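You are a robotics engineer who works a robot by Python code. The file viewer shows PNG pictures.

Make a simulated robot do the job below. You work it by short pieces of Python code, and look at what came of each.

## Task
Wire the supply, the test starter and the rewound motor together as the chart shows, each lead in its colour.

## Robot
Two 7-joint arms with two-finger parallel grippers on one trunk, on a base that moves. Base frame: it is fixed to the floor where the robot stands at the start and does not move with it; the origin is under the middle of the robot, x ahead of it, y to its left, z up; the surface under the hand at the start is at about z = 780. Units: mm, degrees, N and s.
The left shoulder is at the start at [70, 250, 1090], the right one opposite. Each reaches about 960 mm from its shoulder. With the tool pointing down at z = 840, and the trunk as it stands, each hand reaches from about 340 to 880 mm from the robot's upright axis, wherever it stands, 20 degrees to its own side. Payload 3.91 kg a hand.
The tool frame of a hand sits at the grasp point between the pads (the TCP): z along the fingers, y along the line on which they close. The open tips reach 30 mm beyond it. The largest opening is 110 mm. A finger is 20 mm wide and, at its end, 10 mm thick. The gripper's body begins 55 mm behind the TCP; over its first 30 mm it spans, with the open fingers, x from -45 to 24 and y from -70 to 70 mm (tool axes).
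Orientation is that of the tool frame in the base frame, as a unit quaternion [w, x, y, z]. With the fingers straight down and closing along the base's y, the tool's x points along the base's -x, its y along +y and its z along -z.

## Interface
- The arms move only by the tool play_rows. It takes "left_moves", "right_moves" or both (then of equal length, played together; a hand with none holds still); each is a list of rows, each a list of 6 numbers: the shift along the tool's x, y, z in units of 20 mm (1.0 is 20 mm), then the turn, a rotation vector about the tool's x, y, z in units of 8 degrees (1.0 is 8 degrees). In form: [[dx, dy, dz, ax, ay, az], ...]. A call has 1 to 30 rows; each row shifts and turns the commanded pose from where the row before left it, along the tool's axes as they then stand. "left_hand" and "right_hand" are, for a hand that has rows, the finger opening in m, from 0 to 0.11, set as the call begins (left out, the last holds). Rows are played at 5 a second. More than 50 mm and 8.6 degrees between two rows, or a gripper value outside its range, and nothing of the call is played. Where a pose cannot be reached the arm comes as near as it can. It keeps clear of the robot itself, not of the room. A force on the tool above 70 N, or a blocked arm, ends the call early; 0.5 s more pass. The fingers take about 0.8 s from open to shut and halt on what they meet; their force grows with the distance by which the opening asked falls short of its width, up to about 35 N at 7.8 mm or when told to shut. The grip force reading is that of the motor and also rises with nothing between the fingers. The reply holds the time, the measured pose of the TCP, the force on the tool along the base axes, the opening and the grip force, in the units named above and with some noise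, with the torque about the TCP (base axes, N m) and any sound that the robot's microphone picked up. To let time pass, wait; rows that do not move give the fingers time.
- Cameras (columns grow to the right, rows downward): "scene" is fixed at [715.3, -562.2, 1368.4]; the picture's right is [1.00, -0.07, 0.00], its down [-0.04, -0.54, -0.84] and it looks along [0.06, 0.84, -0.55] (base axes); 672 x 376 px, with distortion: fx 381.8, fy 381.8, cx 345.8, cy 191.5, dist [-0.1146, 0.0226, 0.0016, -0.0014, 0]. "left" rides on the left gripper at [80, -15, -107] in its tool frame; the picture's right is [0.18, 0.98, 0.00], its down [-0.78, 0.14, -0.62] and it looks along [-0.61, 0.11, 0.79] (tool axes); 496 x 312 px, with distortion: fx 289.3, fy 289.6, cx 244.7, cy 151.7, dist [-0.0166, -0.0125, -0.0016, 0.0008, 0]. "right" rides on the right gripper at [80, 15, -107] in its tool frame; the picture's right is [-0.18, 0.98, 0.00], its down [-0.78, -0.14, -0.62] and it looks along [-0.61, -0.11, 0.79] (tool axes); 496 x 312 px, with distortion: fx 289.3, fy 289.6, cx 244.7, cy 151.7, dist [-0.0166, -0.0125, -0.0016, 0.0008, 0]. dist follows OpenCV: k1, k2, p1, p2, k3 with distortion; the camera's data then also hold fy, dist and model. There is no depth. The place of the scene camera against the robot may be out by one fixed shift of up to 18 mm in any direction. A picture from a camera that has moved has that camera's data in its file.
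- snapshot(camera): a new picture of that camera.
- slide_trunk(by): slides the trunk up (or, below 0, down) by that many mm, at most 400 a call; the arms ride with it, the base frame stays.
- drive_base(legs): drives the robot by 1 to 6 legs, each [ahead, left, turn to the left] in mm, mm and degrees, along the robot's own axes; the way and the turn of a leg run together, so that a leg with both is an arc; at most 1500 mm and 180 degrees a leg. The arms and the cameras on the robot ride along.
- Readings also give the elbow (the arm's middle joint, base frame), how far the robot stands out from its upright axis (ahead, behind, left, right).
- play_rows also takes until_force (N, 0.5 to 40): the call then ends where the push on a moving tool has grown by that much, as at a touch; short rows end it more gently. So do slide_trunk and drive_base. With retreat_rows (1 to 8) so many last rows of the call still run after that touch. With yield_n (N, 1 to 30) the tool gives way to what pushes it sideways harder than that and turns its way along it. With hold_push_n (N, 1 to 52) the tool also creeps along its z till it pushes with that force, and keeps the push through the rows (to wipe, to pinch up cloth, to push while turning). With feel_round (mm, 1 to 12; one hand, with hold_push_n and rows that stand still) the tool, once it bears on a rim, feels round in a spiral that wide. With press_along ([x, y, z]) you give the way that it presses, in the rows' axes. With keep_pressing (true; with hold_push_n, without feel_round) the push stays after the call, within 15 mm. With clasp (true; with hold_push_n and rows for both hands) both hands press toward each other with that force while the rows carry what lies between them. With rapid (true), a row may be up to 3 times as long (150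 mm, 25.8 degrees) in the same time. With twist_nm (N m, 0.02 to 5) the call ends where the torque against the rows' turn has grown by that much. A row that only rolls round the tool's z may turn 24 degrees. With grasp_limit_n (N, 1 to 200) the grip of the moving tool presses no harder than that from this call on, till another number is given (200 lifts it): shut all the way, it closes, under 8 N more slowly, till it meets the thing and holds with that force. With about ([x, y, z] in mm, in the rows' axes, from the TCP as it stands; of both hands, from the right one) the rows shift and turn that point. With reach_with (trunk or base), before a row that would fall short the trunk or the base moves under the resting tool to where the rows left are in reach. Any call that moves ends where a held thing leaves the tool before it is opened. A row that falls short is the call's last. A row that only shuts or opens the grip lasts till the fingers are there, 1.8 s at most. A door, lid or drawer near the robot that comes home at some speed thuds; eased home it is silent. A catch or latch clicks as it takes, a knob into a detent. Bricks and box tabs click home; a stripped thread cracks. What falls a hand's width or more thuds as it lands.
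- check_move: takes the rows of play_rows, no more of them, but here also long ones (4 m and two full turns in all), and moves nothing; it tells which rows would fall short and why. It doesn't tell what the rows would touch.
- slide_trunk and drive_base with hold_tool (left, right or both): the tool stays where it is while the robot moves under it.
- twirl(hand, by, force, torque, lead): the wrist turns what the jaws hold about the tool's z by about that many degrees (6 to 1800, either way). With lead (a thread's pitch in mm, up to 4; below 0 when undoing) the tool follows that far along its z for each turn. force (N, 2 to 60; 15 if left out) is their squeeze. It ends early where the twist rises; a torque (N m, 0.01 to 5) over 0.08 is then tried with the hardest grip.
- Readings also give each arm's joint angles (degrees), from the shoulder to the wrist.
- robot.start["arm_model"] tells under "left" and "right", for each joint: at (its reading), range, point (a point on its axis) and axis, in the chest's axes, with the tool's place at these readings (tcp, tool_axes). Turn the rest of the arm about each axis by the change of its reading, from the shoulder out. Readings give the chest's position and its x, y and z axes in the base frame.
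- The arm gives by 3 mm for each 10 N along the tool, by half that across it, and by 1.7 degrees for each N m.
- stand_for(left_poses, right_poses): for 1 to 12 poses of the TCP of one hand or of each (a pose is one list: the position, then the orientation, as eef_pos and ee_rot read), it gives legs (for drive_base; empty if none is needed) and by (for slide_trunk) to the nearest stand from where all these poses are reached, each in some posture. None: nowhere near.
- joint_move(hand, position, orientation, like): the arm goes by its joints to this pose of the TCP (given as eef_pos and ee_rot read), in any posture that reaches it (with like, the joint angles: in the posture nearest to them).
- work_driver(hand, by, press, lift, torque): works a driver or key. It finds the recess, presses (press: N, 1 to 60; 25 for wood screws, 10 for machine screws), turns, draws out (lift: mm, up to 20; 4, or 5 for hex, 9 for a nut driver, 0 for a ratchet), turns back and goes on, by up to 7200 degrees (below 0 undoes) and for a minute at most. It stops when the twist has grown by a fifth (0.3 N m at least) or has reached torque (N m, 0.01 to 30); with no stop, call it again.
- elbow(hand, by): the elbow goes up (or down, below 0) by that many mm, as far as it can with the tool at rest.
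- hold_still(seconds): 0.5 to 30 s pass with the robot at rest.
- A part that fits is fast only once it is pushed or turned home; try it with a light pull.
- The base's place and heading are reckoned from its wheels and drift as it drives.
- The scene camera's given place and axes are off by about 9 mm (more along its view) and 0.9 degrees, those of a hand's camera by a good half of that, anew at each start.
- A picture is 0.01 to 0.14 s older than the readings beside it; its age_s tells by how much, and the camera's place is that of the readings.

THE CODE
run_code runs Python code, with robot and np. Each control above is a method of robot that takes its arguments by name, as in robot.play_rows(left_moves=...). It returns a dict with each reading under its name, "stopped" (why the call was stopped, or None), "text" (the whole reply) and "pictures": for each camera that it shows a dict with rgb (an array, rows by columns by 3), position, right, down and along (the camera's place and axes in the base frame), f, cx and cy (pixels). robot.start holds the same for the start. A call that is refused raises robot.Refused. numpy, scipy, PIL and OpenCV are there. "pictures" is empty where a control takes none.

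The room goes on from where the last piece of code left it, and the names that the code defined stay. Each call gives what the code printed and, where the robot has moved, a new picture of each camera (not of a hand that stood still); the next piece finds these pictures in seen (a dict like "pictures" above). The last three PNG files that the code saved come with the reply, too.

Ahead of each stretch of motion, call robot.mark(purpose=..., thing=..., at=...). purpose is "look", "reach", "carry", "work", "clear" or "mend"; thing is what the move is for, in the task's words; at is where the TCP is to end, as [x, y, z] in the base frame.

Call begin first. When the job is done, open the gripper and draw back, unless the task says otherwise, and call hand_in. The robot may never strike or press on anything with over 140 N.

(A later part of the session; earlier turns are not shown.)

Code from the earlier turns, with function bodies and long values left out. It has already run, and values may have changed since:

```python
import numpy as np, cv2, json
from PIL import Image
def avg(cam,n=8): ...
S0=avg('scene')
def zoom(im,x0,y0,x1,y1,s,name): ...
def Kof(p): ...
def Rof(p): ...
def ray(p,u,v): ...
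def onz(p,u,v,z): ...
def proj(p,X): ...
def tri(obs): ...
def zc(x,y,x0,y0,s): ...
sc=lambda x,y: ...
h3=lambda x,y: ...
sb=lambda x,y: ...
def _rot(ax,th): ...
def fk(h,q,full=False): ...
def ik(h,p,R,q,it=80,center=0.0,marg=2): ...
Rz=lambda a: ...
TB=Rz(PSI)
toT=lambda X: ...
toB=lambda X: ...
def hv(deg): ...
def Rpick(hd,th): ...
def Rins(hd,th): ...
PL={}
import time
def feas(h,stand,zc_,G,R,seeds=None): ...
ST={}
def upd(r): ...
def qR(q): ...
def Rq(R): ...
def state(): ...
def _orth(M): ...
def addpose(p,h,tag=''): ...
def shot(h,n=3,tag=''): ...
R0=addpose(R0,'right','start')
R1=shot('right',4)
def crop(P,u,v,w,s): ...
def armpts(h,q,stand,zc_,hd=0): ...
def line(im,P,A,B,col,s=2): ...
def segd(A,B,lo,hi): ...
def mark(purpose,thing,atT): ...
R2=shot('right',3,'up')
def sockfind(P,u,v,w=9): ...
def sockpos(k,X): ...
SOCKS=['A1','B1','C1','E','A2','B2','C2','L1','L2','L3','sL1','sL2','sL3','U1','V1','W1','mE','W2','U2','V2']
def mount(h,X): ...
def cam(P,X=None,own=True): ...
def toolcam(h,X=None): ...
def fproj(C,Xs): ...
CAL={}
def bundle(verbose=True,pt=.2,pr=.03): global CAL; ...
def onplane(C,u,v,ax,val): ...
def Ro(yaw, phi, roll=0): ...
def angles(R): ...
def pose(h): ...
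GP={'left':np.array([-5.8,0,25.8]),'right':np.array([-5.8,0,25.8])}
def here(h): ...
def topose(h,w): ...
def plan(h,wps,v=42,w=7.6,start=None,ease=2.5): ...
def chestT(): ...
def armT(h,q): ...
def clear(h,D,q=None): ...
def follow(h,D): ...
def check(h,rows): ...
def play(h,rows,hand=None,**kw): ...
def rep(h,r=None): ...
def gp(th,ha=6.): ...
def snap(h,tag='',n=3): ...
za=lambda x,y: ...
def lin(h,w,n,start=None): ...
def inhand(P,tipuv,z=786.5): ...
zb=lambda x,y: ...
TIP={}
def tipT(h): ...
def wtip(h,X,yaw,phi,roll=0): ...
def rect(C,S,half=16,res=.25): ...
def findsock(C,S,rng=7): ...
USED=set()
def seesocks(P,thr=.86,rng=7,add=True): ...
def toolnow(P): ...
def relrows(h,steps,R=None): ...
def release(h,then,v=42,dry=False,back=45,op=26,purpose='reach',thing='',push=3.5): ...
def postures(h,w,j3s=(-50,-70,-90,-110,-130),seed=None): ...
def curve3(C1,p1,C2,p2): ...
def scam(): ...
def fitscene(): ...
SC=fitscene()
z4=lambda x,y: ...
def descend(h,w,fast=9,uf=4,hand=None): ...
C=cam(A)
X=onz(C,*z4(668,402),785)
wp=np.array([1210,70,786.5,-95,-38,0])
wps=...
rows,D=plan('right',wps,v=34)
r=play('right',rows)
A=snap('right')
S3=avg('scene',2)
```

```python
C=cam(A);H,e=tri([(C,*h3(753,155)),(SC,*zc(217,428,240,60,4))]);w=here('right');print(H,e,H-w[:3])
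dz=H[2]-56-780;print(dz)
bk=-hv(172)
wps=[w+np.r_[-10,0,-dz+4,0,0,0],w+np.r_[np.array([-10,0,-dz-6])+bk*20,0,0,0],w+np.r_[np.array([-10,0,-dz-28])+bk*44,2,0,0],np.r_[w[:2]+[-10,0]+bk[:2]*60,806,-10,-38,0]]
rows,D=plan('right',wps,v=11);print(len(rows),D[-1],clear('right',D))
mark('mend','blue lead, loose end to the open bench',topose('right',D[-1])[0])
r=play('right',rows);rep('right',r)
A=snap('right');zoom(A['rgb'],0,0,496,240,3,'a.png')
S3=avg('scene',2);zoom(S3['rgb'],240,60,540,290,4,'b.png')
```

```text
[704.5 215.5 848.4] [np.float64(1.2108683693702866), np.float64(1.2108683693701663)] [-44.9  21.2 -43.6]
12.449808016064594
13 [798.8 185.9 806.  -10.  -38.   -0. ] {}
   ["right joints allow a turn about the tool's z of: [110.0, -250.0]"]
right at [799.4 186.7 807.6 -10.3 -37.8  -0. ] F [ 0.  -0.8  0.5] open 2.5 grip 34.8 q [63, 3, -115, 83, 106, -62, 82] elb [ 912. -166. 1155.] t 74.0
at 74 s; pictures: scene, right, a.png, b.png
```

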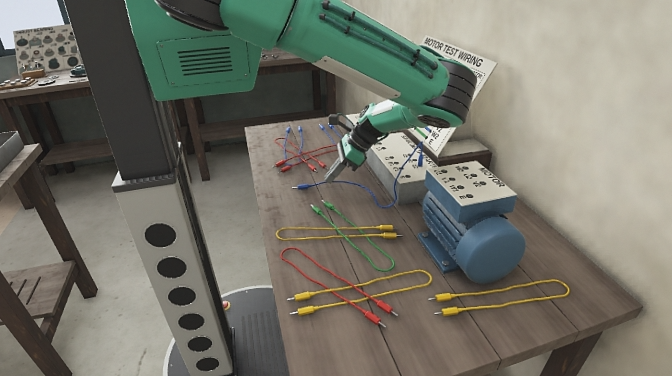

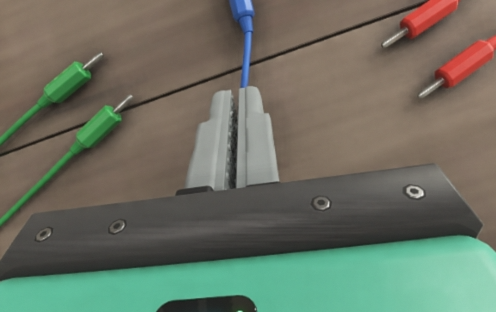

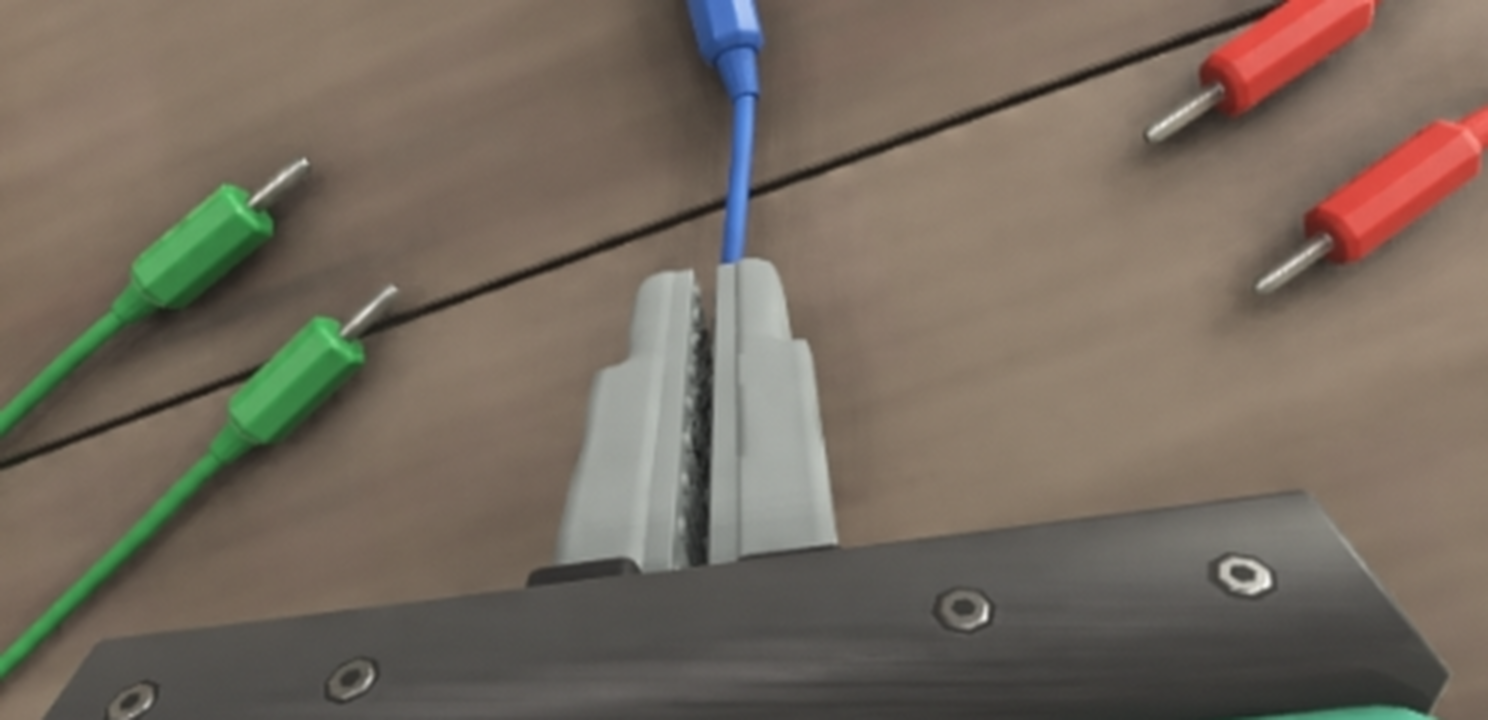

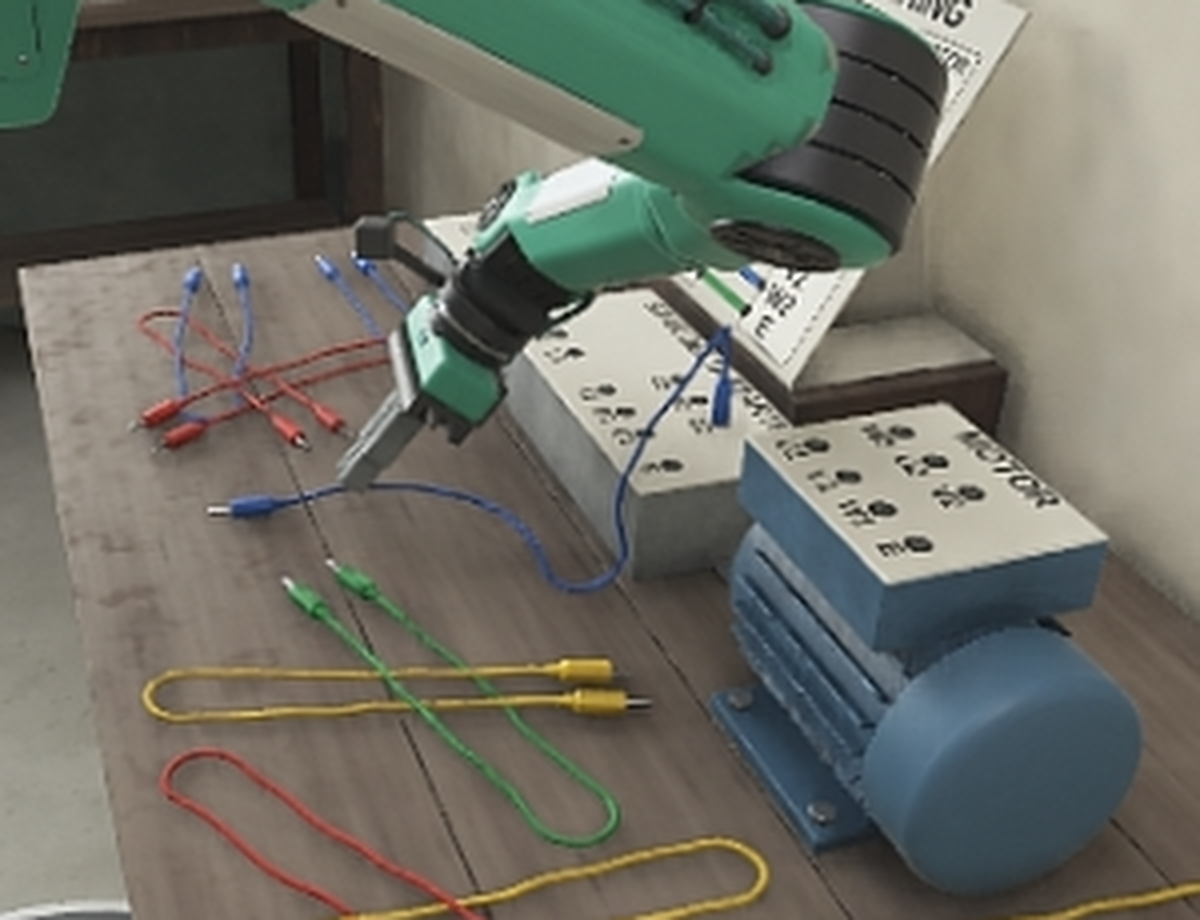

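```python
def colmask(rgb,col):
    f=rgb.astype(np.float32);R,G,B=f[...,0],f[...,1],f[...,2];s=f.sum(2)+30
    v={'blue':(B-R)/s/.30+.12,'red':(R-np.maximum(G,B))/s/.27-.2,'green':(G-np.maximum(R,B))/s/.2+.12,'yellow':(np.minimum(R,G)-B)/s/.27-.2}[col]
    return np.clip(v,0,1)
_a=np.radians(np.arange(8)*45+22.5)
def plugpts(sh,a,s0,s1,r0,r1):
    a=a/np.linalg.norm(a);u=np.cross(a,[0.03,0.02,1.]);u/=np.linalg.norm(u);v=np.cross(a,u)
    return np.array([sh-a*s+r*(np.cos(t)*u+np.sin(t)*v) for s,r in((s0,r0),(s1,r1)) for t in _a])
def hull(C,X,x0,y0,s): return cv2.convexHull(np.round(((fproj(C,X)-[x0,y0]+.5)*s-.5)*16).astype(np.int32))
def occl(P,x0,y0,s,shape):
    T=toolcam(P['h']);m=np.zeros(shape,np.uint8);o=P['open']/2+.4
    for sg in(-1,1):
        for (z0,z1,t,w) in((0,30.5,11,10.5),(-55,3,15.5,11.5)):
            cv2.fillConvexPoly(m,hull(T,np.array([(x,sg*y,z) for x in(-w,w) for y in(o,o+t) for z in(z0,z1)],float),x0,y0,s),1,shift=4)
    cv2.fillConvexPoly(m,hull(T,np.array([(x,y,z) for x in(-45,24.5) for y in(-58,58) for z in(-54.5,-85)],float),x0,y0,s),1,shift=4)
    return m
from scipy.optimize import minimize
def fitplug(P,col,sh,hd,z=786.5,out='b.png',search=8):
    C=cam(P);sh=np.array([sh[0],sh[1],z]);uv=fproj(C,sh-14*hv(hd))[0];dist=np.linalg.norm(sh-C['position']);w=int(289/dist*52);s=max(3,int(420/w))
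    im,x0,y0=crop(P,*uv,w,s);M=colmask(im,col)-.45;oc=occl(P,x0,y0,s,M.shape)
    yy,xx=np.mgrid[:M.shape[0],:M.shape[1]];oc|=((xx/s+x0<0)|(xx/s+x0>495)|(yy/s+y0<0)).astype(np.uint8);M=np.clip(M,-.3,.3)*(oc==0)
    def ren(x):
        m=np.zeros(M.shape,np.uint8);S=np.array([x[0],x[1],z]);a=hv(x[2])
        cv2.fillConvexPoly(m,hull(C,plugpts(S,a,.4,29.6,6.95,6.95),x0,y0,s),255,cv2.LINE_AA,4);cv2.fillConvexPoly(m,hull(C,plugpts(S,a,29.6,39,4,2.8),x0,y0,s),255,cv2.LINE_AA,4);return m
    f=lambda x:-float((ren(x)*M).sum())
    c=[np.array([sh[0]+i,sh[1]+j,hd+k]) for i in np.linspace(-search,search,5) for j in np.linspace(-search,search,5) for k in(-12,0,12)];x=min(c,key=f)
    for st in(3,1):x=minimize(f,x,method='Nelder-Mead',options=dict(initial_simplex=np.r_[[x],x+np.diag([st,st,3*st])],xatol=.05,fatol=50)).x
    m=ren(x);q=-f(x)/(.3*float((m*(oc==0)).sum())+1);S=np.array([x[0],x[1],z]);im=im.copy()
    cs,_=cv2.findContours((m>127).astype(np.uint8),cv2.RETR_LIST,cv2.CHAIN_APPROX_NONE);cv2.drawContours(im,cs,-1,(255,255,255),1)
    t=((fproj(C,S+16*hv(x[2]))[0]-[x0,y0]+.5)*s-.5).astype(int);cv2.drawMarker(im,tuple(int(k) for k in t),(255,0,255),cv2.MARKER_CROSS,14,1)
    if out:Image.fromarray(im).save(out)
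    print('plug shoulder',S,'heading',round(x[2],1),'fit',round(q,2));return S,x[2],q
C=cam(A);bk=onz(C,*h3(736,52),786.5);hg=onz(C,*h3(746,95),786.5);d=bk-hg;hd=np.degrees(np.arctan2(d[1],d[0]));print(bk,hd)
TH=45;GP['right']=gp(TH,6.2)
G=bk+9*hv(hd)
rows,D=plan('right',[[G[0]+30,G[1]-3,835,hd-180,-42],[G[0]+4,G[1],850,hd-180,-TH]],v=25)
mark('reach','blue lead, second plug',topose('right',D[-1])[0])
r=play('right',[[0]*6]*2+rows,hand=27);rep('right',r)
A=snap('right');zoom(A['rgb'],0,0,496,240,3,'a.png')
sh,hd,_=fitplug(A,'blue',bk+30*hv(hd),hd)
```

```text
[738.4 207.4 786.5] 174.99503286727273
   ["right joints allow a turn about the tool's z of: [120.0, -250.0]"]
right at [734.3 208.4 849.   -4.7 -45.3   0.5] F [-0.  -0.6 -0.3] open 26.7 grip 0.0 q [62, 1, -112, 88, 109, -66, 82] elb [ 904. -149. 1149.] t 76.4
plug shoulder [710.9 210.7 786.5] heading 176.4 fit 0.91
at 76 s; pictures: scene, right, a.png, b.png
```

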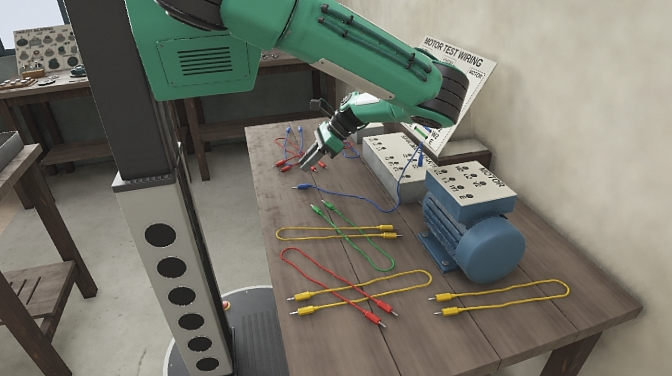

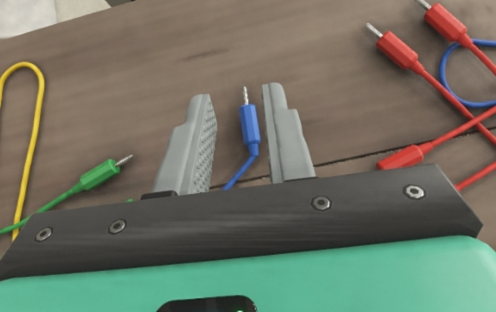

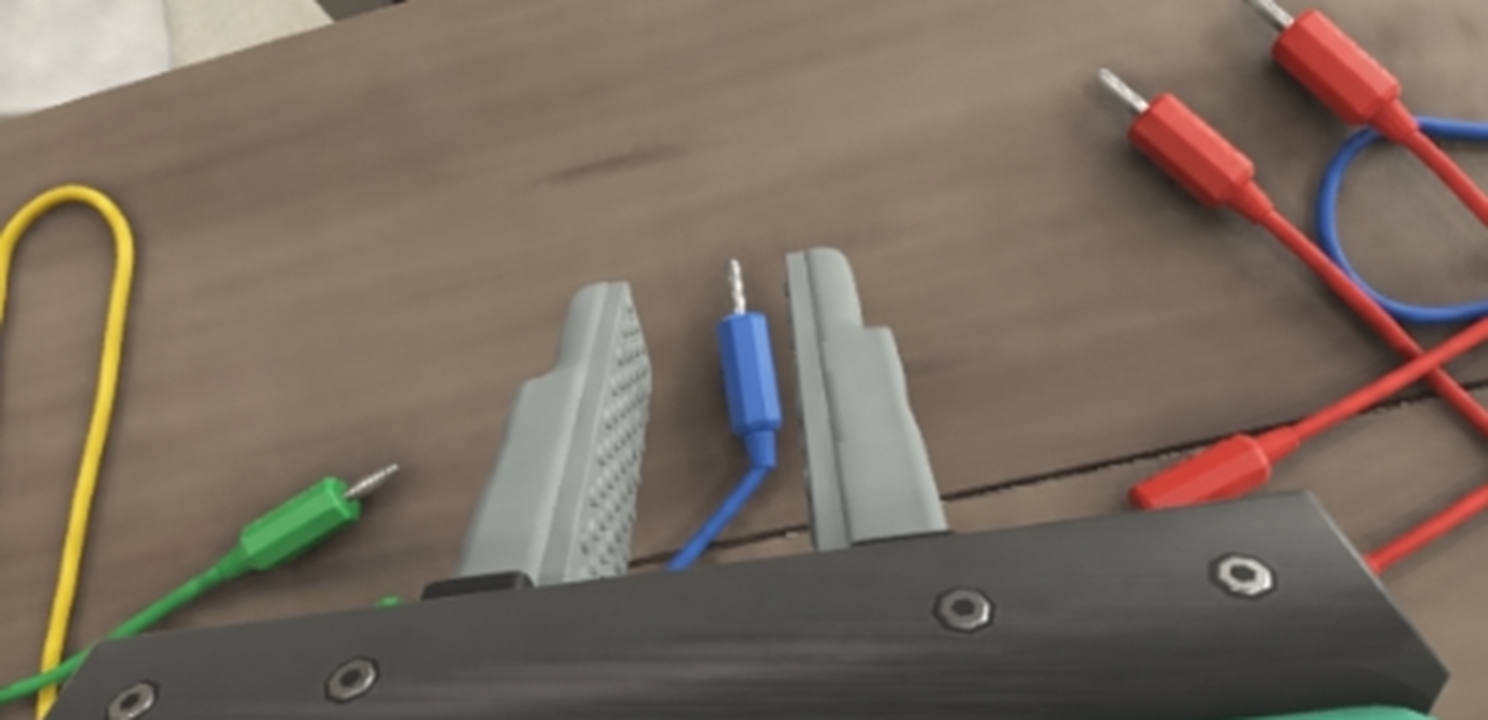

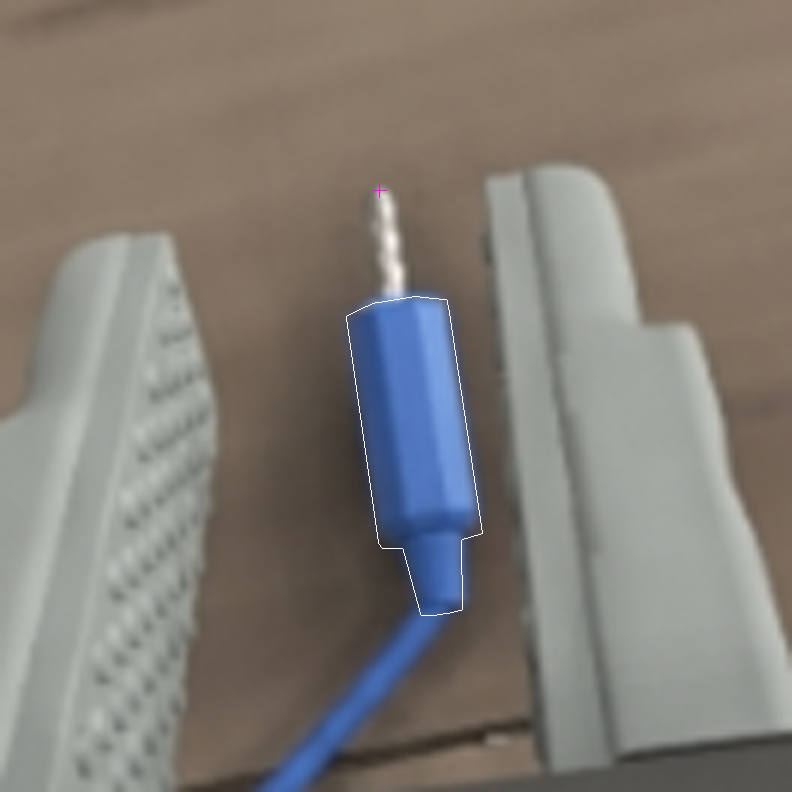

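```python
AX={}
def grab(h,col,sh,hd,th=45,back=20.5,thing='',yaw=None,z=786.7):
    GP[h]=gp(th,6.2);y=hd-180 if yaw is None else yaw;y+=360*np.round((here(h)[3]-y)/360)
    w=np.r_[(sh-back*hv(hd))[:2],z,y,-th,0]
    mark('reach',thing,topose(h,w)[0])
    r=descend(h,w)
    if r['stopped']:
        rep(h,r)
        if here(h)[2]>788.5:return None
    r=play(h,[[0]*6]*3,hand=0);rep(h,r)
    P=snap(h);w=here(h);S,hh,q=fitplug(P,col,w[:3]+back*hv(w[3]+180),w[3]+180,search=3)
    R=TB.T@P['tR'];o=toT(P['tp']);TIP[h]=R.T@(S+16*hv(hh)-o);a=R.T@hv(hh);AX[h]=a
    print('tip in tool',TIP[h],'nominal',GP[h]+(back+16)*np.array([np.cos(np.radians(th)),0,np.sin(np.radians(th))]),'axis',np.round(a,3).tolist(),'opening',ST[h+'_opening'])
    return P
def phi_ins(h): return float(np.degrees(np.arctan2(AX[h][0],AX[h][2])))
P=grab('right','blue',sh,hd,thing='blue lead, second plug')
def carry(h,k,vias,yaw,thing,above=14,v=40,dry=False,lift=45,high=40):
    w=here(h);S=sockpos(k,CAL);ph=phi_ins(h)
    wps=[w+[0,0,lift,0,0,0]]+vias+[wtip(h,S+[-3,0,above+high],yaw,ph-2),wtip(h,S+[0,0,above],yaw,ph)]
    rows,D=plan(h,wps,v=v);print(len(rows),clear(h,D),follow(h,D),check(h,rows))
    if dry:return D
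    mark('carry',thing,topose(h,D[-1])[0]);r=play(h,rows);rep(h,r);return r
if P is not None and 9.5<ST['right_opening']<13:
    D=carry('right','W2',[[790,140,970,0,-20],[930,-20,1060,5,20]],5,'blue lead to motor W2',dry=True)
```

```text
["right joints allow a turn about the tool's z of: [100.0, -250.0]"]
right at [731.  208.7 788.6  -3.4 -45.   -0.4] F [0.  0.1 0.4] open 11.6 grip 35.2 q [57, -2, -115, 79, 108, -66, 77] elb [ 886. -128. 1115.] t 80.4
plug shoulder [709.7 210.2 786.5] heading 176.1 fit 0.85
tip in tool [19.3  0.3 53.5] nominal [20.2  0.  51.4] axis [0.707, 0.008, 0.707] opening 11.6
18 {'table': 37} ([94.0, 43.0, -130.0, 128.0, 16.0, -65.0, 109.0], np.float64(0.0), 'forearm-motor', 131) every row is in reach
at 80 s; pictures: scene, right, b.png
```

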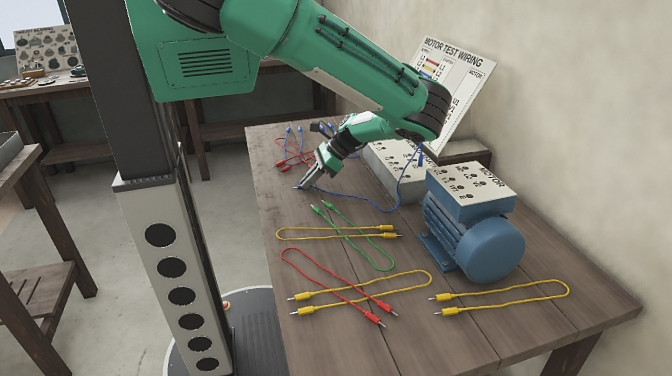

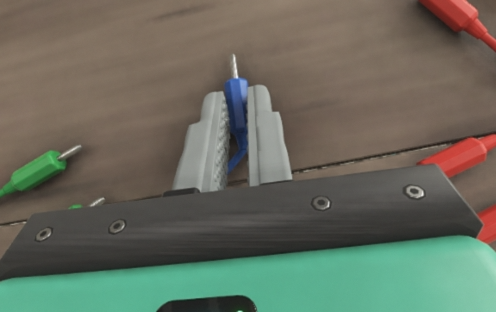

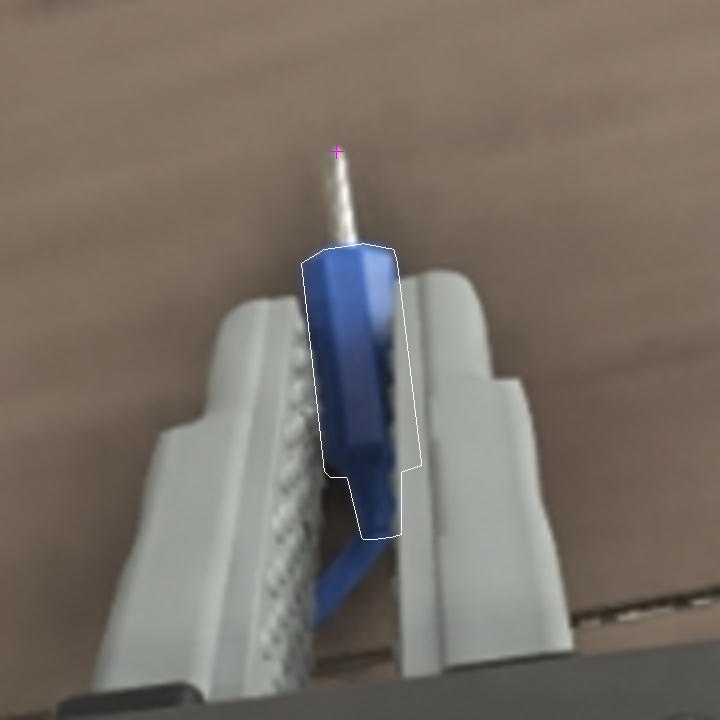

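```python
r=carry('right','W2',[[790,140,970,0,-20],[930,-20,1060,5,20]],5,'blue lead to motor W2')
def local(P,box):
    """refine this picture's tool pose on the sockets seen; returns socket offsets"""
    res=seesocks(P,add=True);return res
def sight(h,k,col,refit=True):
    P=snap(h);res=seesocks(P)
    if len(res)>=1 and refit:bundle(False,pt=.6,pr=.15)
    o,R=toolnow(P);d=sockpos(k,CAL)-(o+R@TIP[h]);C=cam(P)
    s=5;im=cv2.resize(P['rgb'][0:170,110:380],None,fx=s,fy=s,interpolation=cv2.INTER_CUBIC);T=toolcam(h)
    px=lambda uv:tuple(int(round(x)) for x in (np.array(uv)-[110,0]+.5)*s-.5)
    cv2.drawMarker(im,px(fproj(T,TIP[h])[0]),(255,0,255),cv2.MARKER_CROSS,16,1)
    cs,_=cv2.findContours(cv2.fillConvexPoly(np.zeros(im.shape[:2],np.uint8),hull(T,plugpts(TIP[h]-16*AX[h],AX[h],.4,29.6,6.95,6.95),110,0,s),1,shift=4),cv2.RETR_LIST,cv2.CHAIN_APPROX_NONE);cv2.drawContours(im,cs,-1,(255,255,255),1)
    for kk in SOCKS:
        if np.dot(sockpos(kk,CAL)-C['position'],C['along'])>40:
            uv=fproj(C,sockpos(kk,CAL))[0]
            if 0<uv[0]<496 and 0<uv[1]<312:cv2.drawMarker(im,px(uv),(0,255,0) if kk==k else (0,255,255),cv2.MARKER_CROSS,12,1)
    Image.fromarray(im).save('a.png');i=P['id']
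    print('socket-tip',d,'axis tilt',np.degrees((R@AX[h])[:2]),'pose corr',[round(CAL.get(f'p{i}{a}{j}',0),2) for a in'tr' for j in range(3)]);return d
t=time.time();d=sight('right','W2','blue');print(time.time()-t,[ (k,round(CAL[k],1)) for k in('mop','moq','moz','moa')])
```

```text
18 {'table': 37} ([94.0, 43.0, -130.0, 128.0, 16.0, -65.0, 109.0], np.float64(0.0), 'forearm-motor', 131) every row is in reach
   ["right joints allow a turn about the tool's z of: [180.0, -290.0]"]
right at [1038.1  -97.1 1004.3    5.1   44.7    0.2] F [ 0.9 -0.4  0. ] open 11.6 grip 34.8 q [88, 47, -124, 128, 15, -66, 104] elb [ 839. -436. 1323.] t 84.5
  W2 [235.88, 36.38] 0.97 [-1.6 -0.3];  U2 [177.48, 44.46] 0.97 [-1.5 -0.1];  V2 [119.59, 52.63] 0.97 [-1.5 -0.1];
socket-tip [  1.4   3.1 -11.2] axis tilt [-0.4  0.7] pose corr [np.float64(0.27), np.float64(0.08), np.float64(0.09), np.float64(0.05), np.float64(-0.02), np.float64(-0.0)]
4.068285942077637 [('mop', np.float64(986.8)), ('moq', np.float64(-127.7)), ('moz', np.float64(954.3)), ('moa', np.float64(-0.2))]
at 85 s; pictures: scene, right, a.png
```

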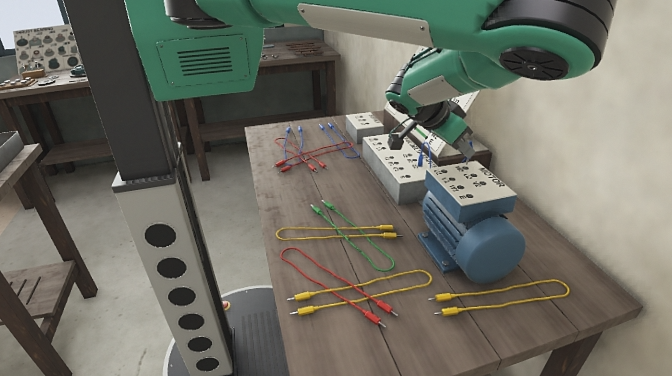

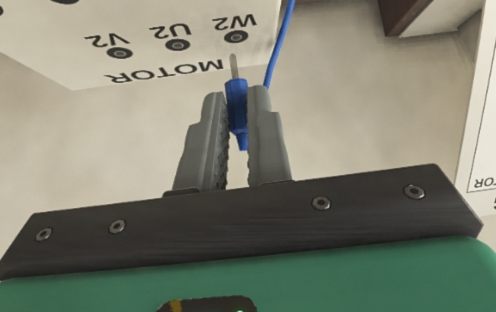

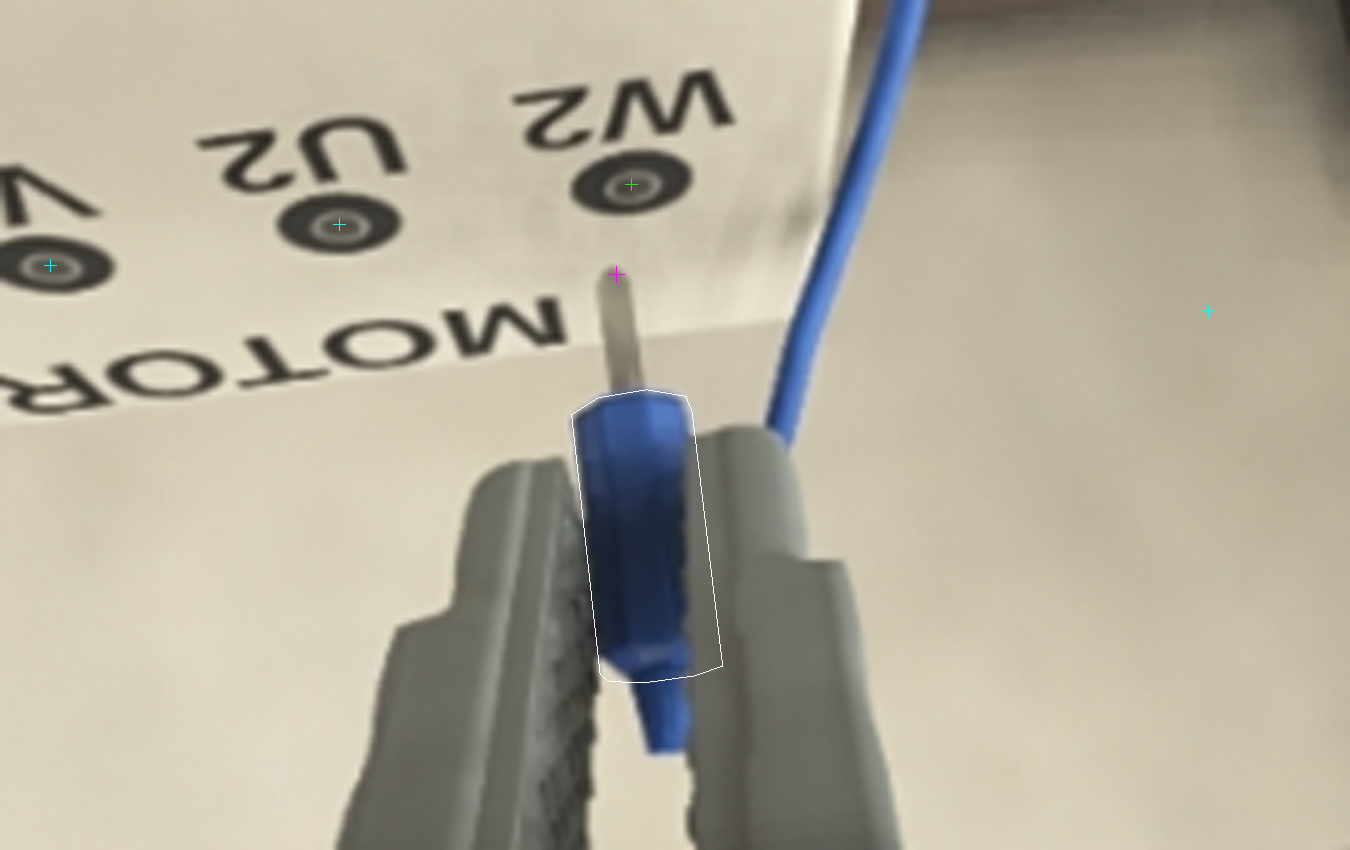

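```python
def insert(h,k,d,thing):
    R=pose(h)[1];p0,_=pose(h);z0=tipT(h)
    mark('work',thing,p0+d+[0,0,-16])
    n=-d[2]-3
    st=[[d[0]*.6,d[1]*.6,-n*.45],[d[0]*.4,d[1]*.4,-n*.55]]+[[0,0,-2.5]]*4
    r=play(h,relrows(h,st,R),until_force=7);e=tipT(h)-z0-d;print(' started',e,'F',(np.array(ST[h+'_ft_force'])@TB).round(1),r['stopped'] is not None)
    if e[2]>-3.2: rep(h,r);return False
    cmd=e[2] if r['stopped'] else -7
    n=int(np.ceil((23.5+cmd)/3.5));st=[[0,0,-(23.5+cmd)/n]]*n
    r=play(h,relrows(h,st,R),until_force=27);rep(h,r);e=tipT(h)-z0-d;print(' pushed',e)
    P=snap(h);zoom(P['rgb'],130,0,360,160,5,'a.png');return e[2]<-14.8
ok=insert('right','W2',d,'blue lead into motor W2');print(ok)
```

```text
started [ 1.4  3.2 -0. ] F [-1.5 -0.6  1.6] True
   ["right joints allow a turn about the tool's z of: [180.0, -300.0]", "stopped in row 6 (right hand): the force on the tool changed by as much as was asked; the commanded pose now lies on the row's line, as far along as the tool got"]
right at [1039.2  -91.3  991.5    5.1   44.7    0.1] F [-1.5 -0.6  1.6] open 11.6 grip 35.7 q [86, 46, -124, 126, 14, -66, 105] elb [ 847. -431. 1312.] t 86.4
False
at 86 s; pictures: scene, right
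```

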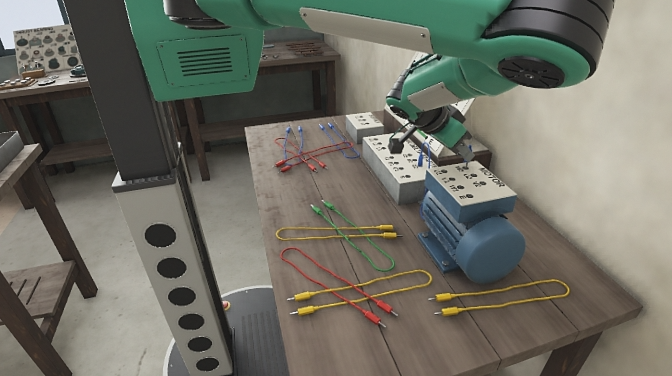

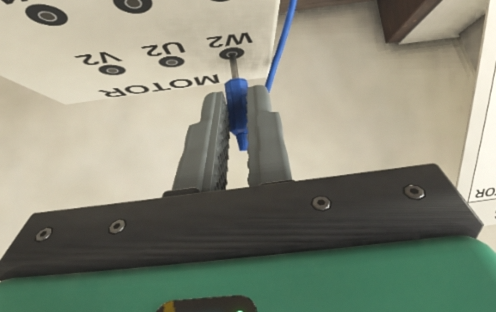

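```python
d=sight('right','W2','blue')
R=pose('right')[1];z0=tipT('right')
mark('mend','blue lead into motor W2',pose('right')[0]+d+[0,0,2])
r=play('right',relrows('right',[[d[0]*.3,d[1]*.3,3.5],[d[0]*.7,d[1]*.7,0],[0,0,-1.2],[0,0,0]],R));rep('right',r);print(tipT('right')-z0-d)
d=sight('right','W2','blue',refit=True)
```

```text
V1 [132.52, 1.28] 0.73 [-1.2  2.3];  W1 [46.75, 15.12] 0.97 [-0.7  2.2];  W2 [231.34, 53.42] 0.92 [-0.6  2.3];  U2 [171.22, 61.48] 0.97 [-0.5  2.2];  V2 [111.84, 69.72] 0.97 [-0.2  2.1];
socket-tip [-1.6 -0.7  0. ] axis tilt [-0.4  0.5] pose corr [np.float64(0.41), np.float64(-1.47), np.float64(0.12), np.float64(-0.01), np.float64(0.05), np.float64(-0.06)]
   ["right joints allow a turn about the tool's z of: [180.0, -300.0]"]
right at [1038.3  -93.1  993.7    5.1   44.9    0.2] F [-0.2  0.6  0. ] open 11.6 grip 34.6 q [86, 46, -123, 127, 14, -66, 105] elb [ 843. -431. 1313.] t 87.9
[ 0.9 -1.1  2.1]
  W1 [46.15, 12.3] 0.97 [-0.4 -1. ];  W2 [229.36, 50.86] 0.92 [-0.3 -1.2];  U2 [169.72, 58.92] 0.97 [-0.3 -1.2];  V2 [110.82, 67.2] 0.97 [-0.2 -1.2];
socket-tip [-0.7 -1.6 -2.1] axis tilt [-0.3  0.7] pose corr [np.float64(0.18), np.float64(0.84), np.float64(0.02), np.float64(0.04), np.float64(0.05), np.float64(0.05)]
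at 88 s; pictures: scene, a.png
```

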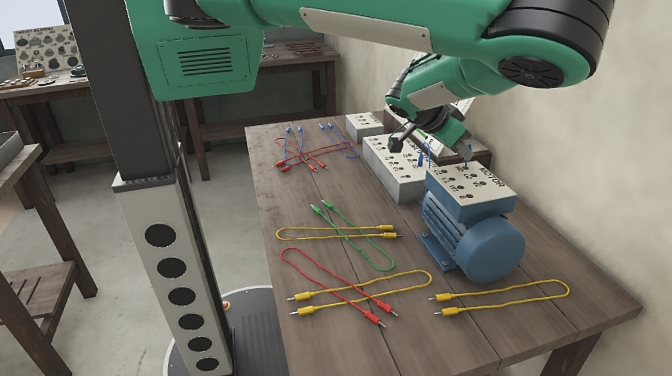

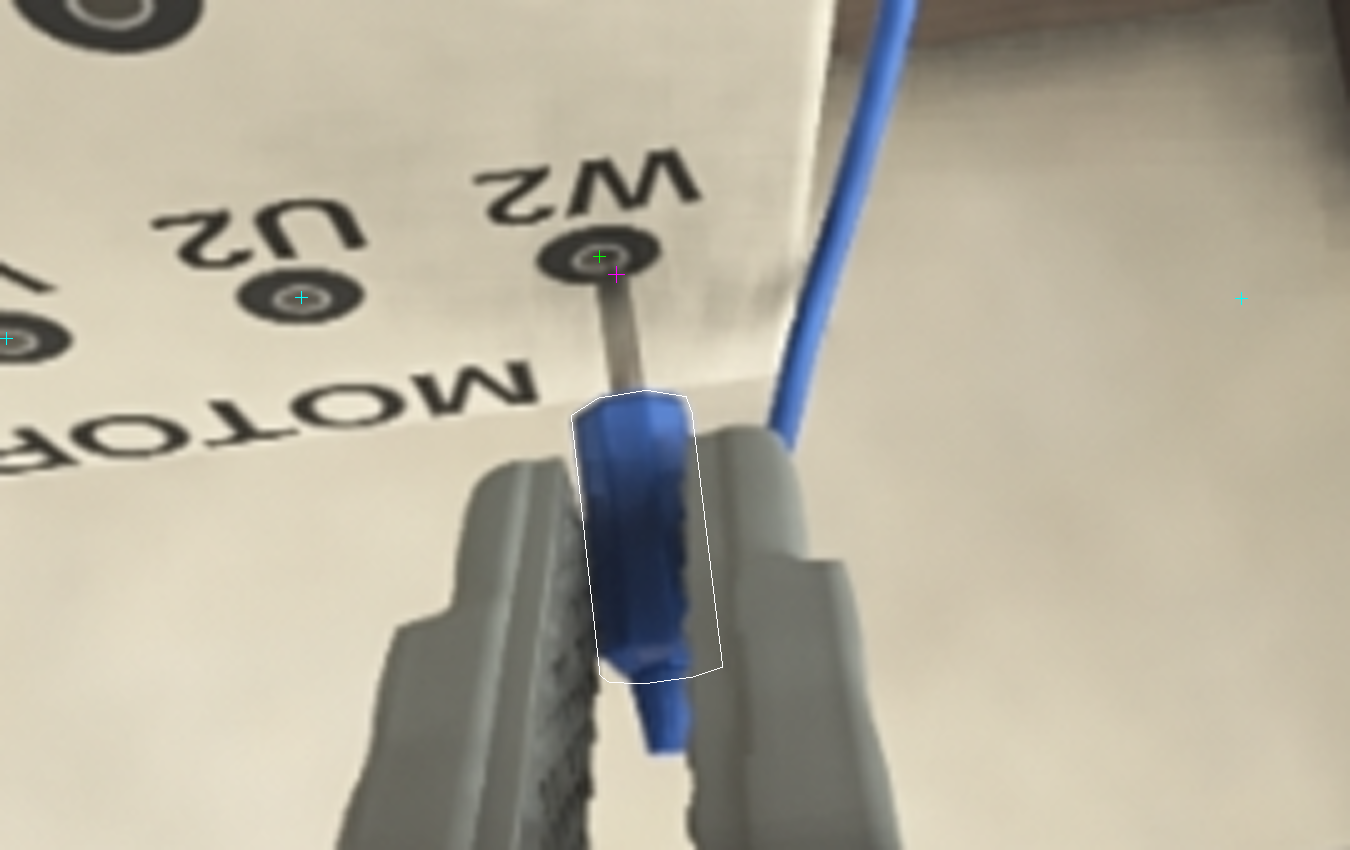

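```python
R=pose('right')[1];z0=tipT('right')
mark('work','blue lead into motor W2',pose('right')[0]+d+[0,0,-16])
r=play('right',relrows('right',[[d[0],d[1],-.5]],R))
t0=ST['time_s']
r=upd(robot.play_rows(right_moves=[[0]*6]*3,hold_push_n=20,feel_round=3,press_along=[float(x) for x in R.T@np.array([0,0,-1.])]));rep('right',r);print(tipT('right')-z0-d,ST['time_s']-t0)
d=sight('right','W2','blue')
```

```text
["right joints allow a turn about the tool's z of: [180.0, -300.0]", 'the right tool went since the first touch: [-2.0, 0.1, -7.5]', 'heard: snap', 'stopped in row 3 (right hand): it sank and bears again, or is held from two sides; the commanded pose is now the measured one']
right at [1036.2  -92.8  976.1    4.6   48.3   -0.4] F [-1.8  0.9  1.4] open 11.6 grip 34.2 q [80, 46, -121, 126, 6, -69, 106] elb [ 839. -433. 1281.] t 99.5
[  0.8   1.8 -15.4] 11.099999999999994
  U1 [226.64, 38.63] 0.97 [0.  0.4];  V1 [137.98, 50.75] 0.97 [0.  0.4];  W1 [51.87, 63.15] 0.97 [0.1 0.3];  U2 [175.16, 88.87] 0.96 [0.4 0.3];  V2 [115.98, 96.85] 0.95 [0.6 0.1];
socket-tip [-0.7 -0.5 15.4] axis tilt [3.2 0.4] pose corr [np.float64(0.02), np.float64(-0.32), np.float64(-0.04), np.float64(0.03), np.float64(0.07), np.float64(-0.0)]
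at 99 s; pictures: scene, right, a.png
```

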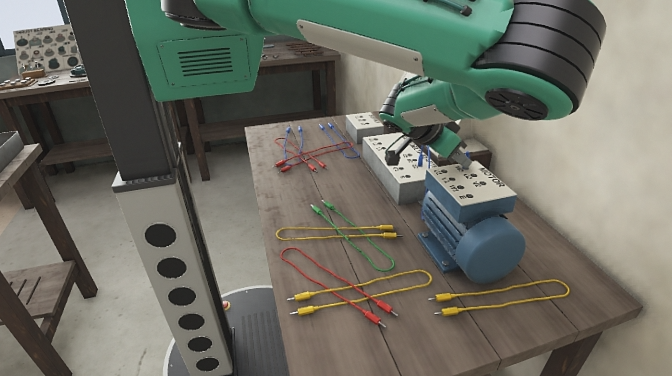

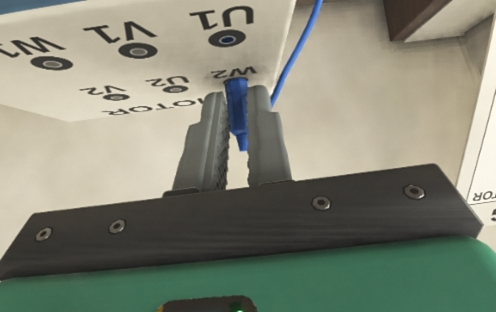

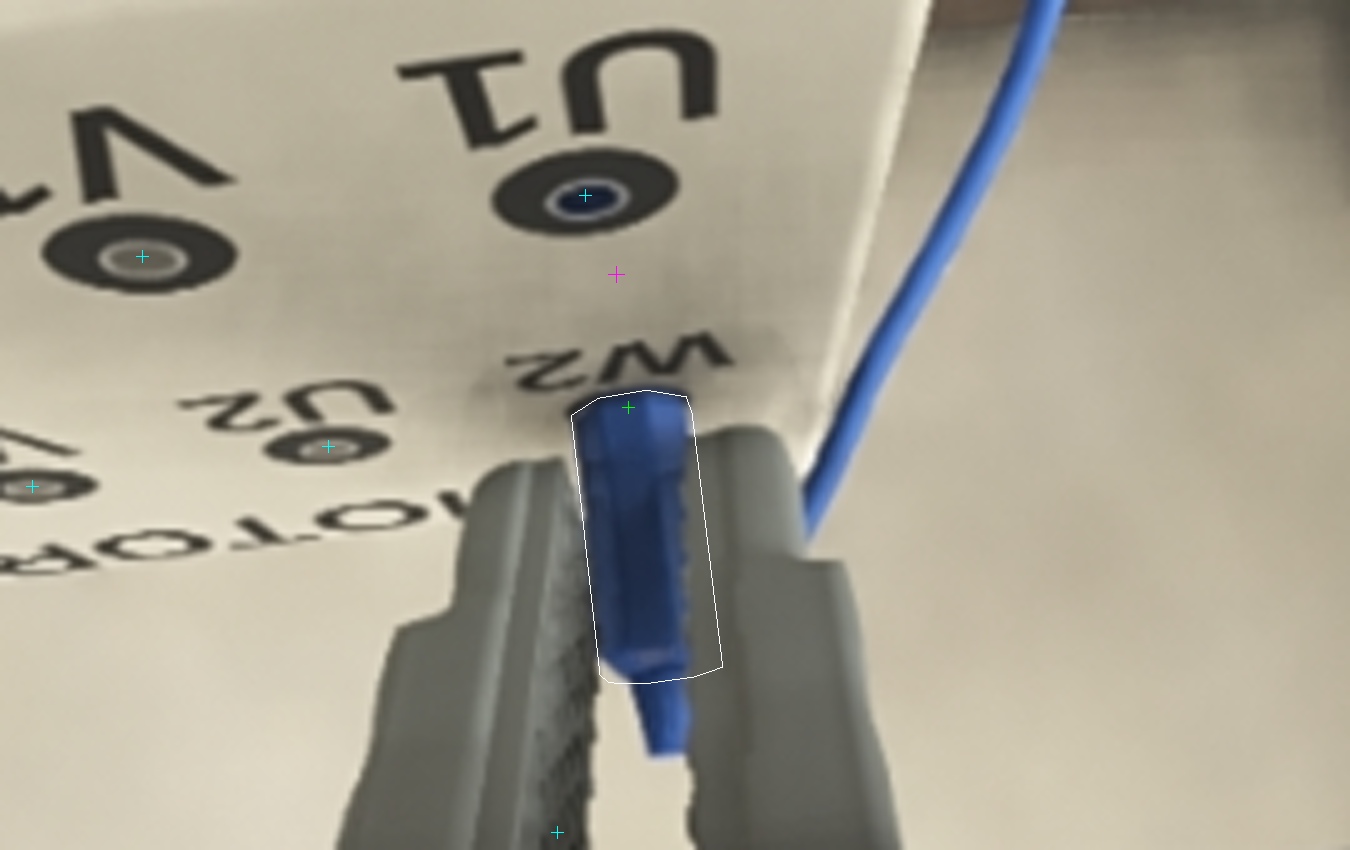

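```python
USED.add('W2')
_=bundle(True,pt=.9,pr=.15)
c1,c2=cam(R1),cam(R2)
# motor axis from the shaft end, fan cover outline
print('shaft',tri([(c1,*h3(603,190)),(c2,*h3(641,57))]))
im=cv2.resize(S0['rgb'],None,fx=3,fy=3,interpolation=cv2.INTER_CUBIC);SC=fitscene()
def circ(c,r):a=np.linspace(0,2*np.pi,60);return np.c_[c[0]+r*np.cos(a),np.full(60,c[1]),c[2]+r*np.sin(a)]
def draw(im,C,X,s,col,off=(0,0)):cv2.polylines(im,[((fproj(C,X)-off+.5)*s-.5).astype(np.int32)],False,col,1)
for q_,col in[(-240,(255,0,0)),(-260,(255,255,0))]:draw(im,SC,circ([1018,q_,850],66),3,col)
Image.fromarray(im[440:1000,1150:1800]).save('a.png')
im=cv2.resize(R1['rgb'],None,fx=3,fy=3,interpolation=cv2.INTER_CUBIC)
for q_,col in[(-240,(255,0,0)),(-260,(255,255,0)),(-50,(0,255,0))]:draw(im,c1,circ([1018,q_,850],66),3,col)
Image.fromarray(im[:500,:800]).save('b.png')
for k,col,sh_,hd_ in [('Y3a','yellow',(878,-275),172),('Y3b','yellow',(872,-311),169),('R3a','red',(785,-277),-57),('R3b','red',(753,-296),-62),('Y2a','yellow',(618,-192),177),('Y2b','yellow',(616,-228),177),('Y1a','yellow',(878,-73),-15),('Ga','green',(722,100),107),('Gb','green',(756,110),110)]:
    P=dict(R0);P['open']=110;print(k,end=' ');PL[k]=fitplug(P,col,sh_,hd_,out=None,search=10)
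```

```text
leftt0=2.88±0.57 leftr0=-0.22±0.15 leftt1=7.19±0.53 leftr1=0.01±0.21 leftt2=-0.24±0.80 leftr2=0.00±0.12 rightt0=-3.38±0.35 rightr0=-0.12±0.09 rightt1=1.32±0.31 rightr1=-0.68±0.09 rightt2=-1.21±0.74 rightr2=-0.52±0.08 stp=985.81±0.69 stq=151.81±0.45 stz=849.36±0.63 sta=-0.21±0.13 mop=986.49±0.71 moq=-127.05±0.44 moz=954.37±0.65 moa=-0.19±0.13 sup=1012.08±1.49 suq=506.41±0.78 suz=840.37±1.90 sua=-0.27±0.33 s=34.01±0.08 stE=43.89±0.15 stR=56.95±0.17 stL=132.40±0.37 moR=53.05±0.17 moE=33.88±0.29 fw=9.69±0.08 fz=30.02±0.63 fo=0.87±0.15 e1p=2.26±1.06 e1q=0.44±0.97 e1a=0.02±0.12
{2: 0.03, 3: 0.05, 4: 0.1, 5: 0.04, 7: 0.16, 8: 0.11, 13: 0.04, 15: 0.04, 16: 0.07, 26: 0.03, 27: 0.05, 28: 0.03, 29: 0.04, 'left': 0.34, 'right': 0.39}
shaft (array([1021.7,  -20. ,  848.5]), [np.float64(0.7280397556130115), np.float64(0.7280397556131802)])
[-11.5 -23.   -7.6   0.4  -0.   -0.9] 0.15899872835466441
Y3a plug shoulder [ 892.5 -276.4  786.5] heading 174.6 fit 0.5
Y3b plug shoulder [ 887.7 -310.8  786.5] heading 171.9 fit 0.46
R3a plug shoulder [ 791.4 -277.1  786.5] heading -59.7 fit 0.93
R3b plug shoulder [ 761.  -294.9  786.5] heading -59.4 fit 0.95
Y2a plug shoulder [ 626.  -194.2  786.5] heading 180.9 fit 0.34
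Y2b plug shoulder [ 625.  -229.5  786.5] heading 180.1 fit 0.42
Y1a plug shoulder [886.5 -71.7 786.5] heading -18.7 fit 0.6
Ga plug shoulder [726.5  98.9 786.5] heading 109.1 fit 0.95
Gb plug shoulder [760.1 110.4 786.5] heading 113.2 fit 0.93
at 99 s; pictures: a.png, b.png
```

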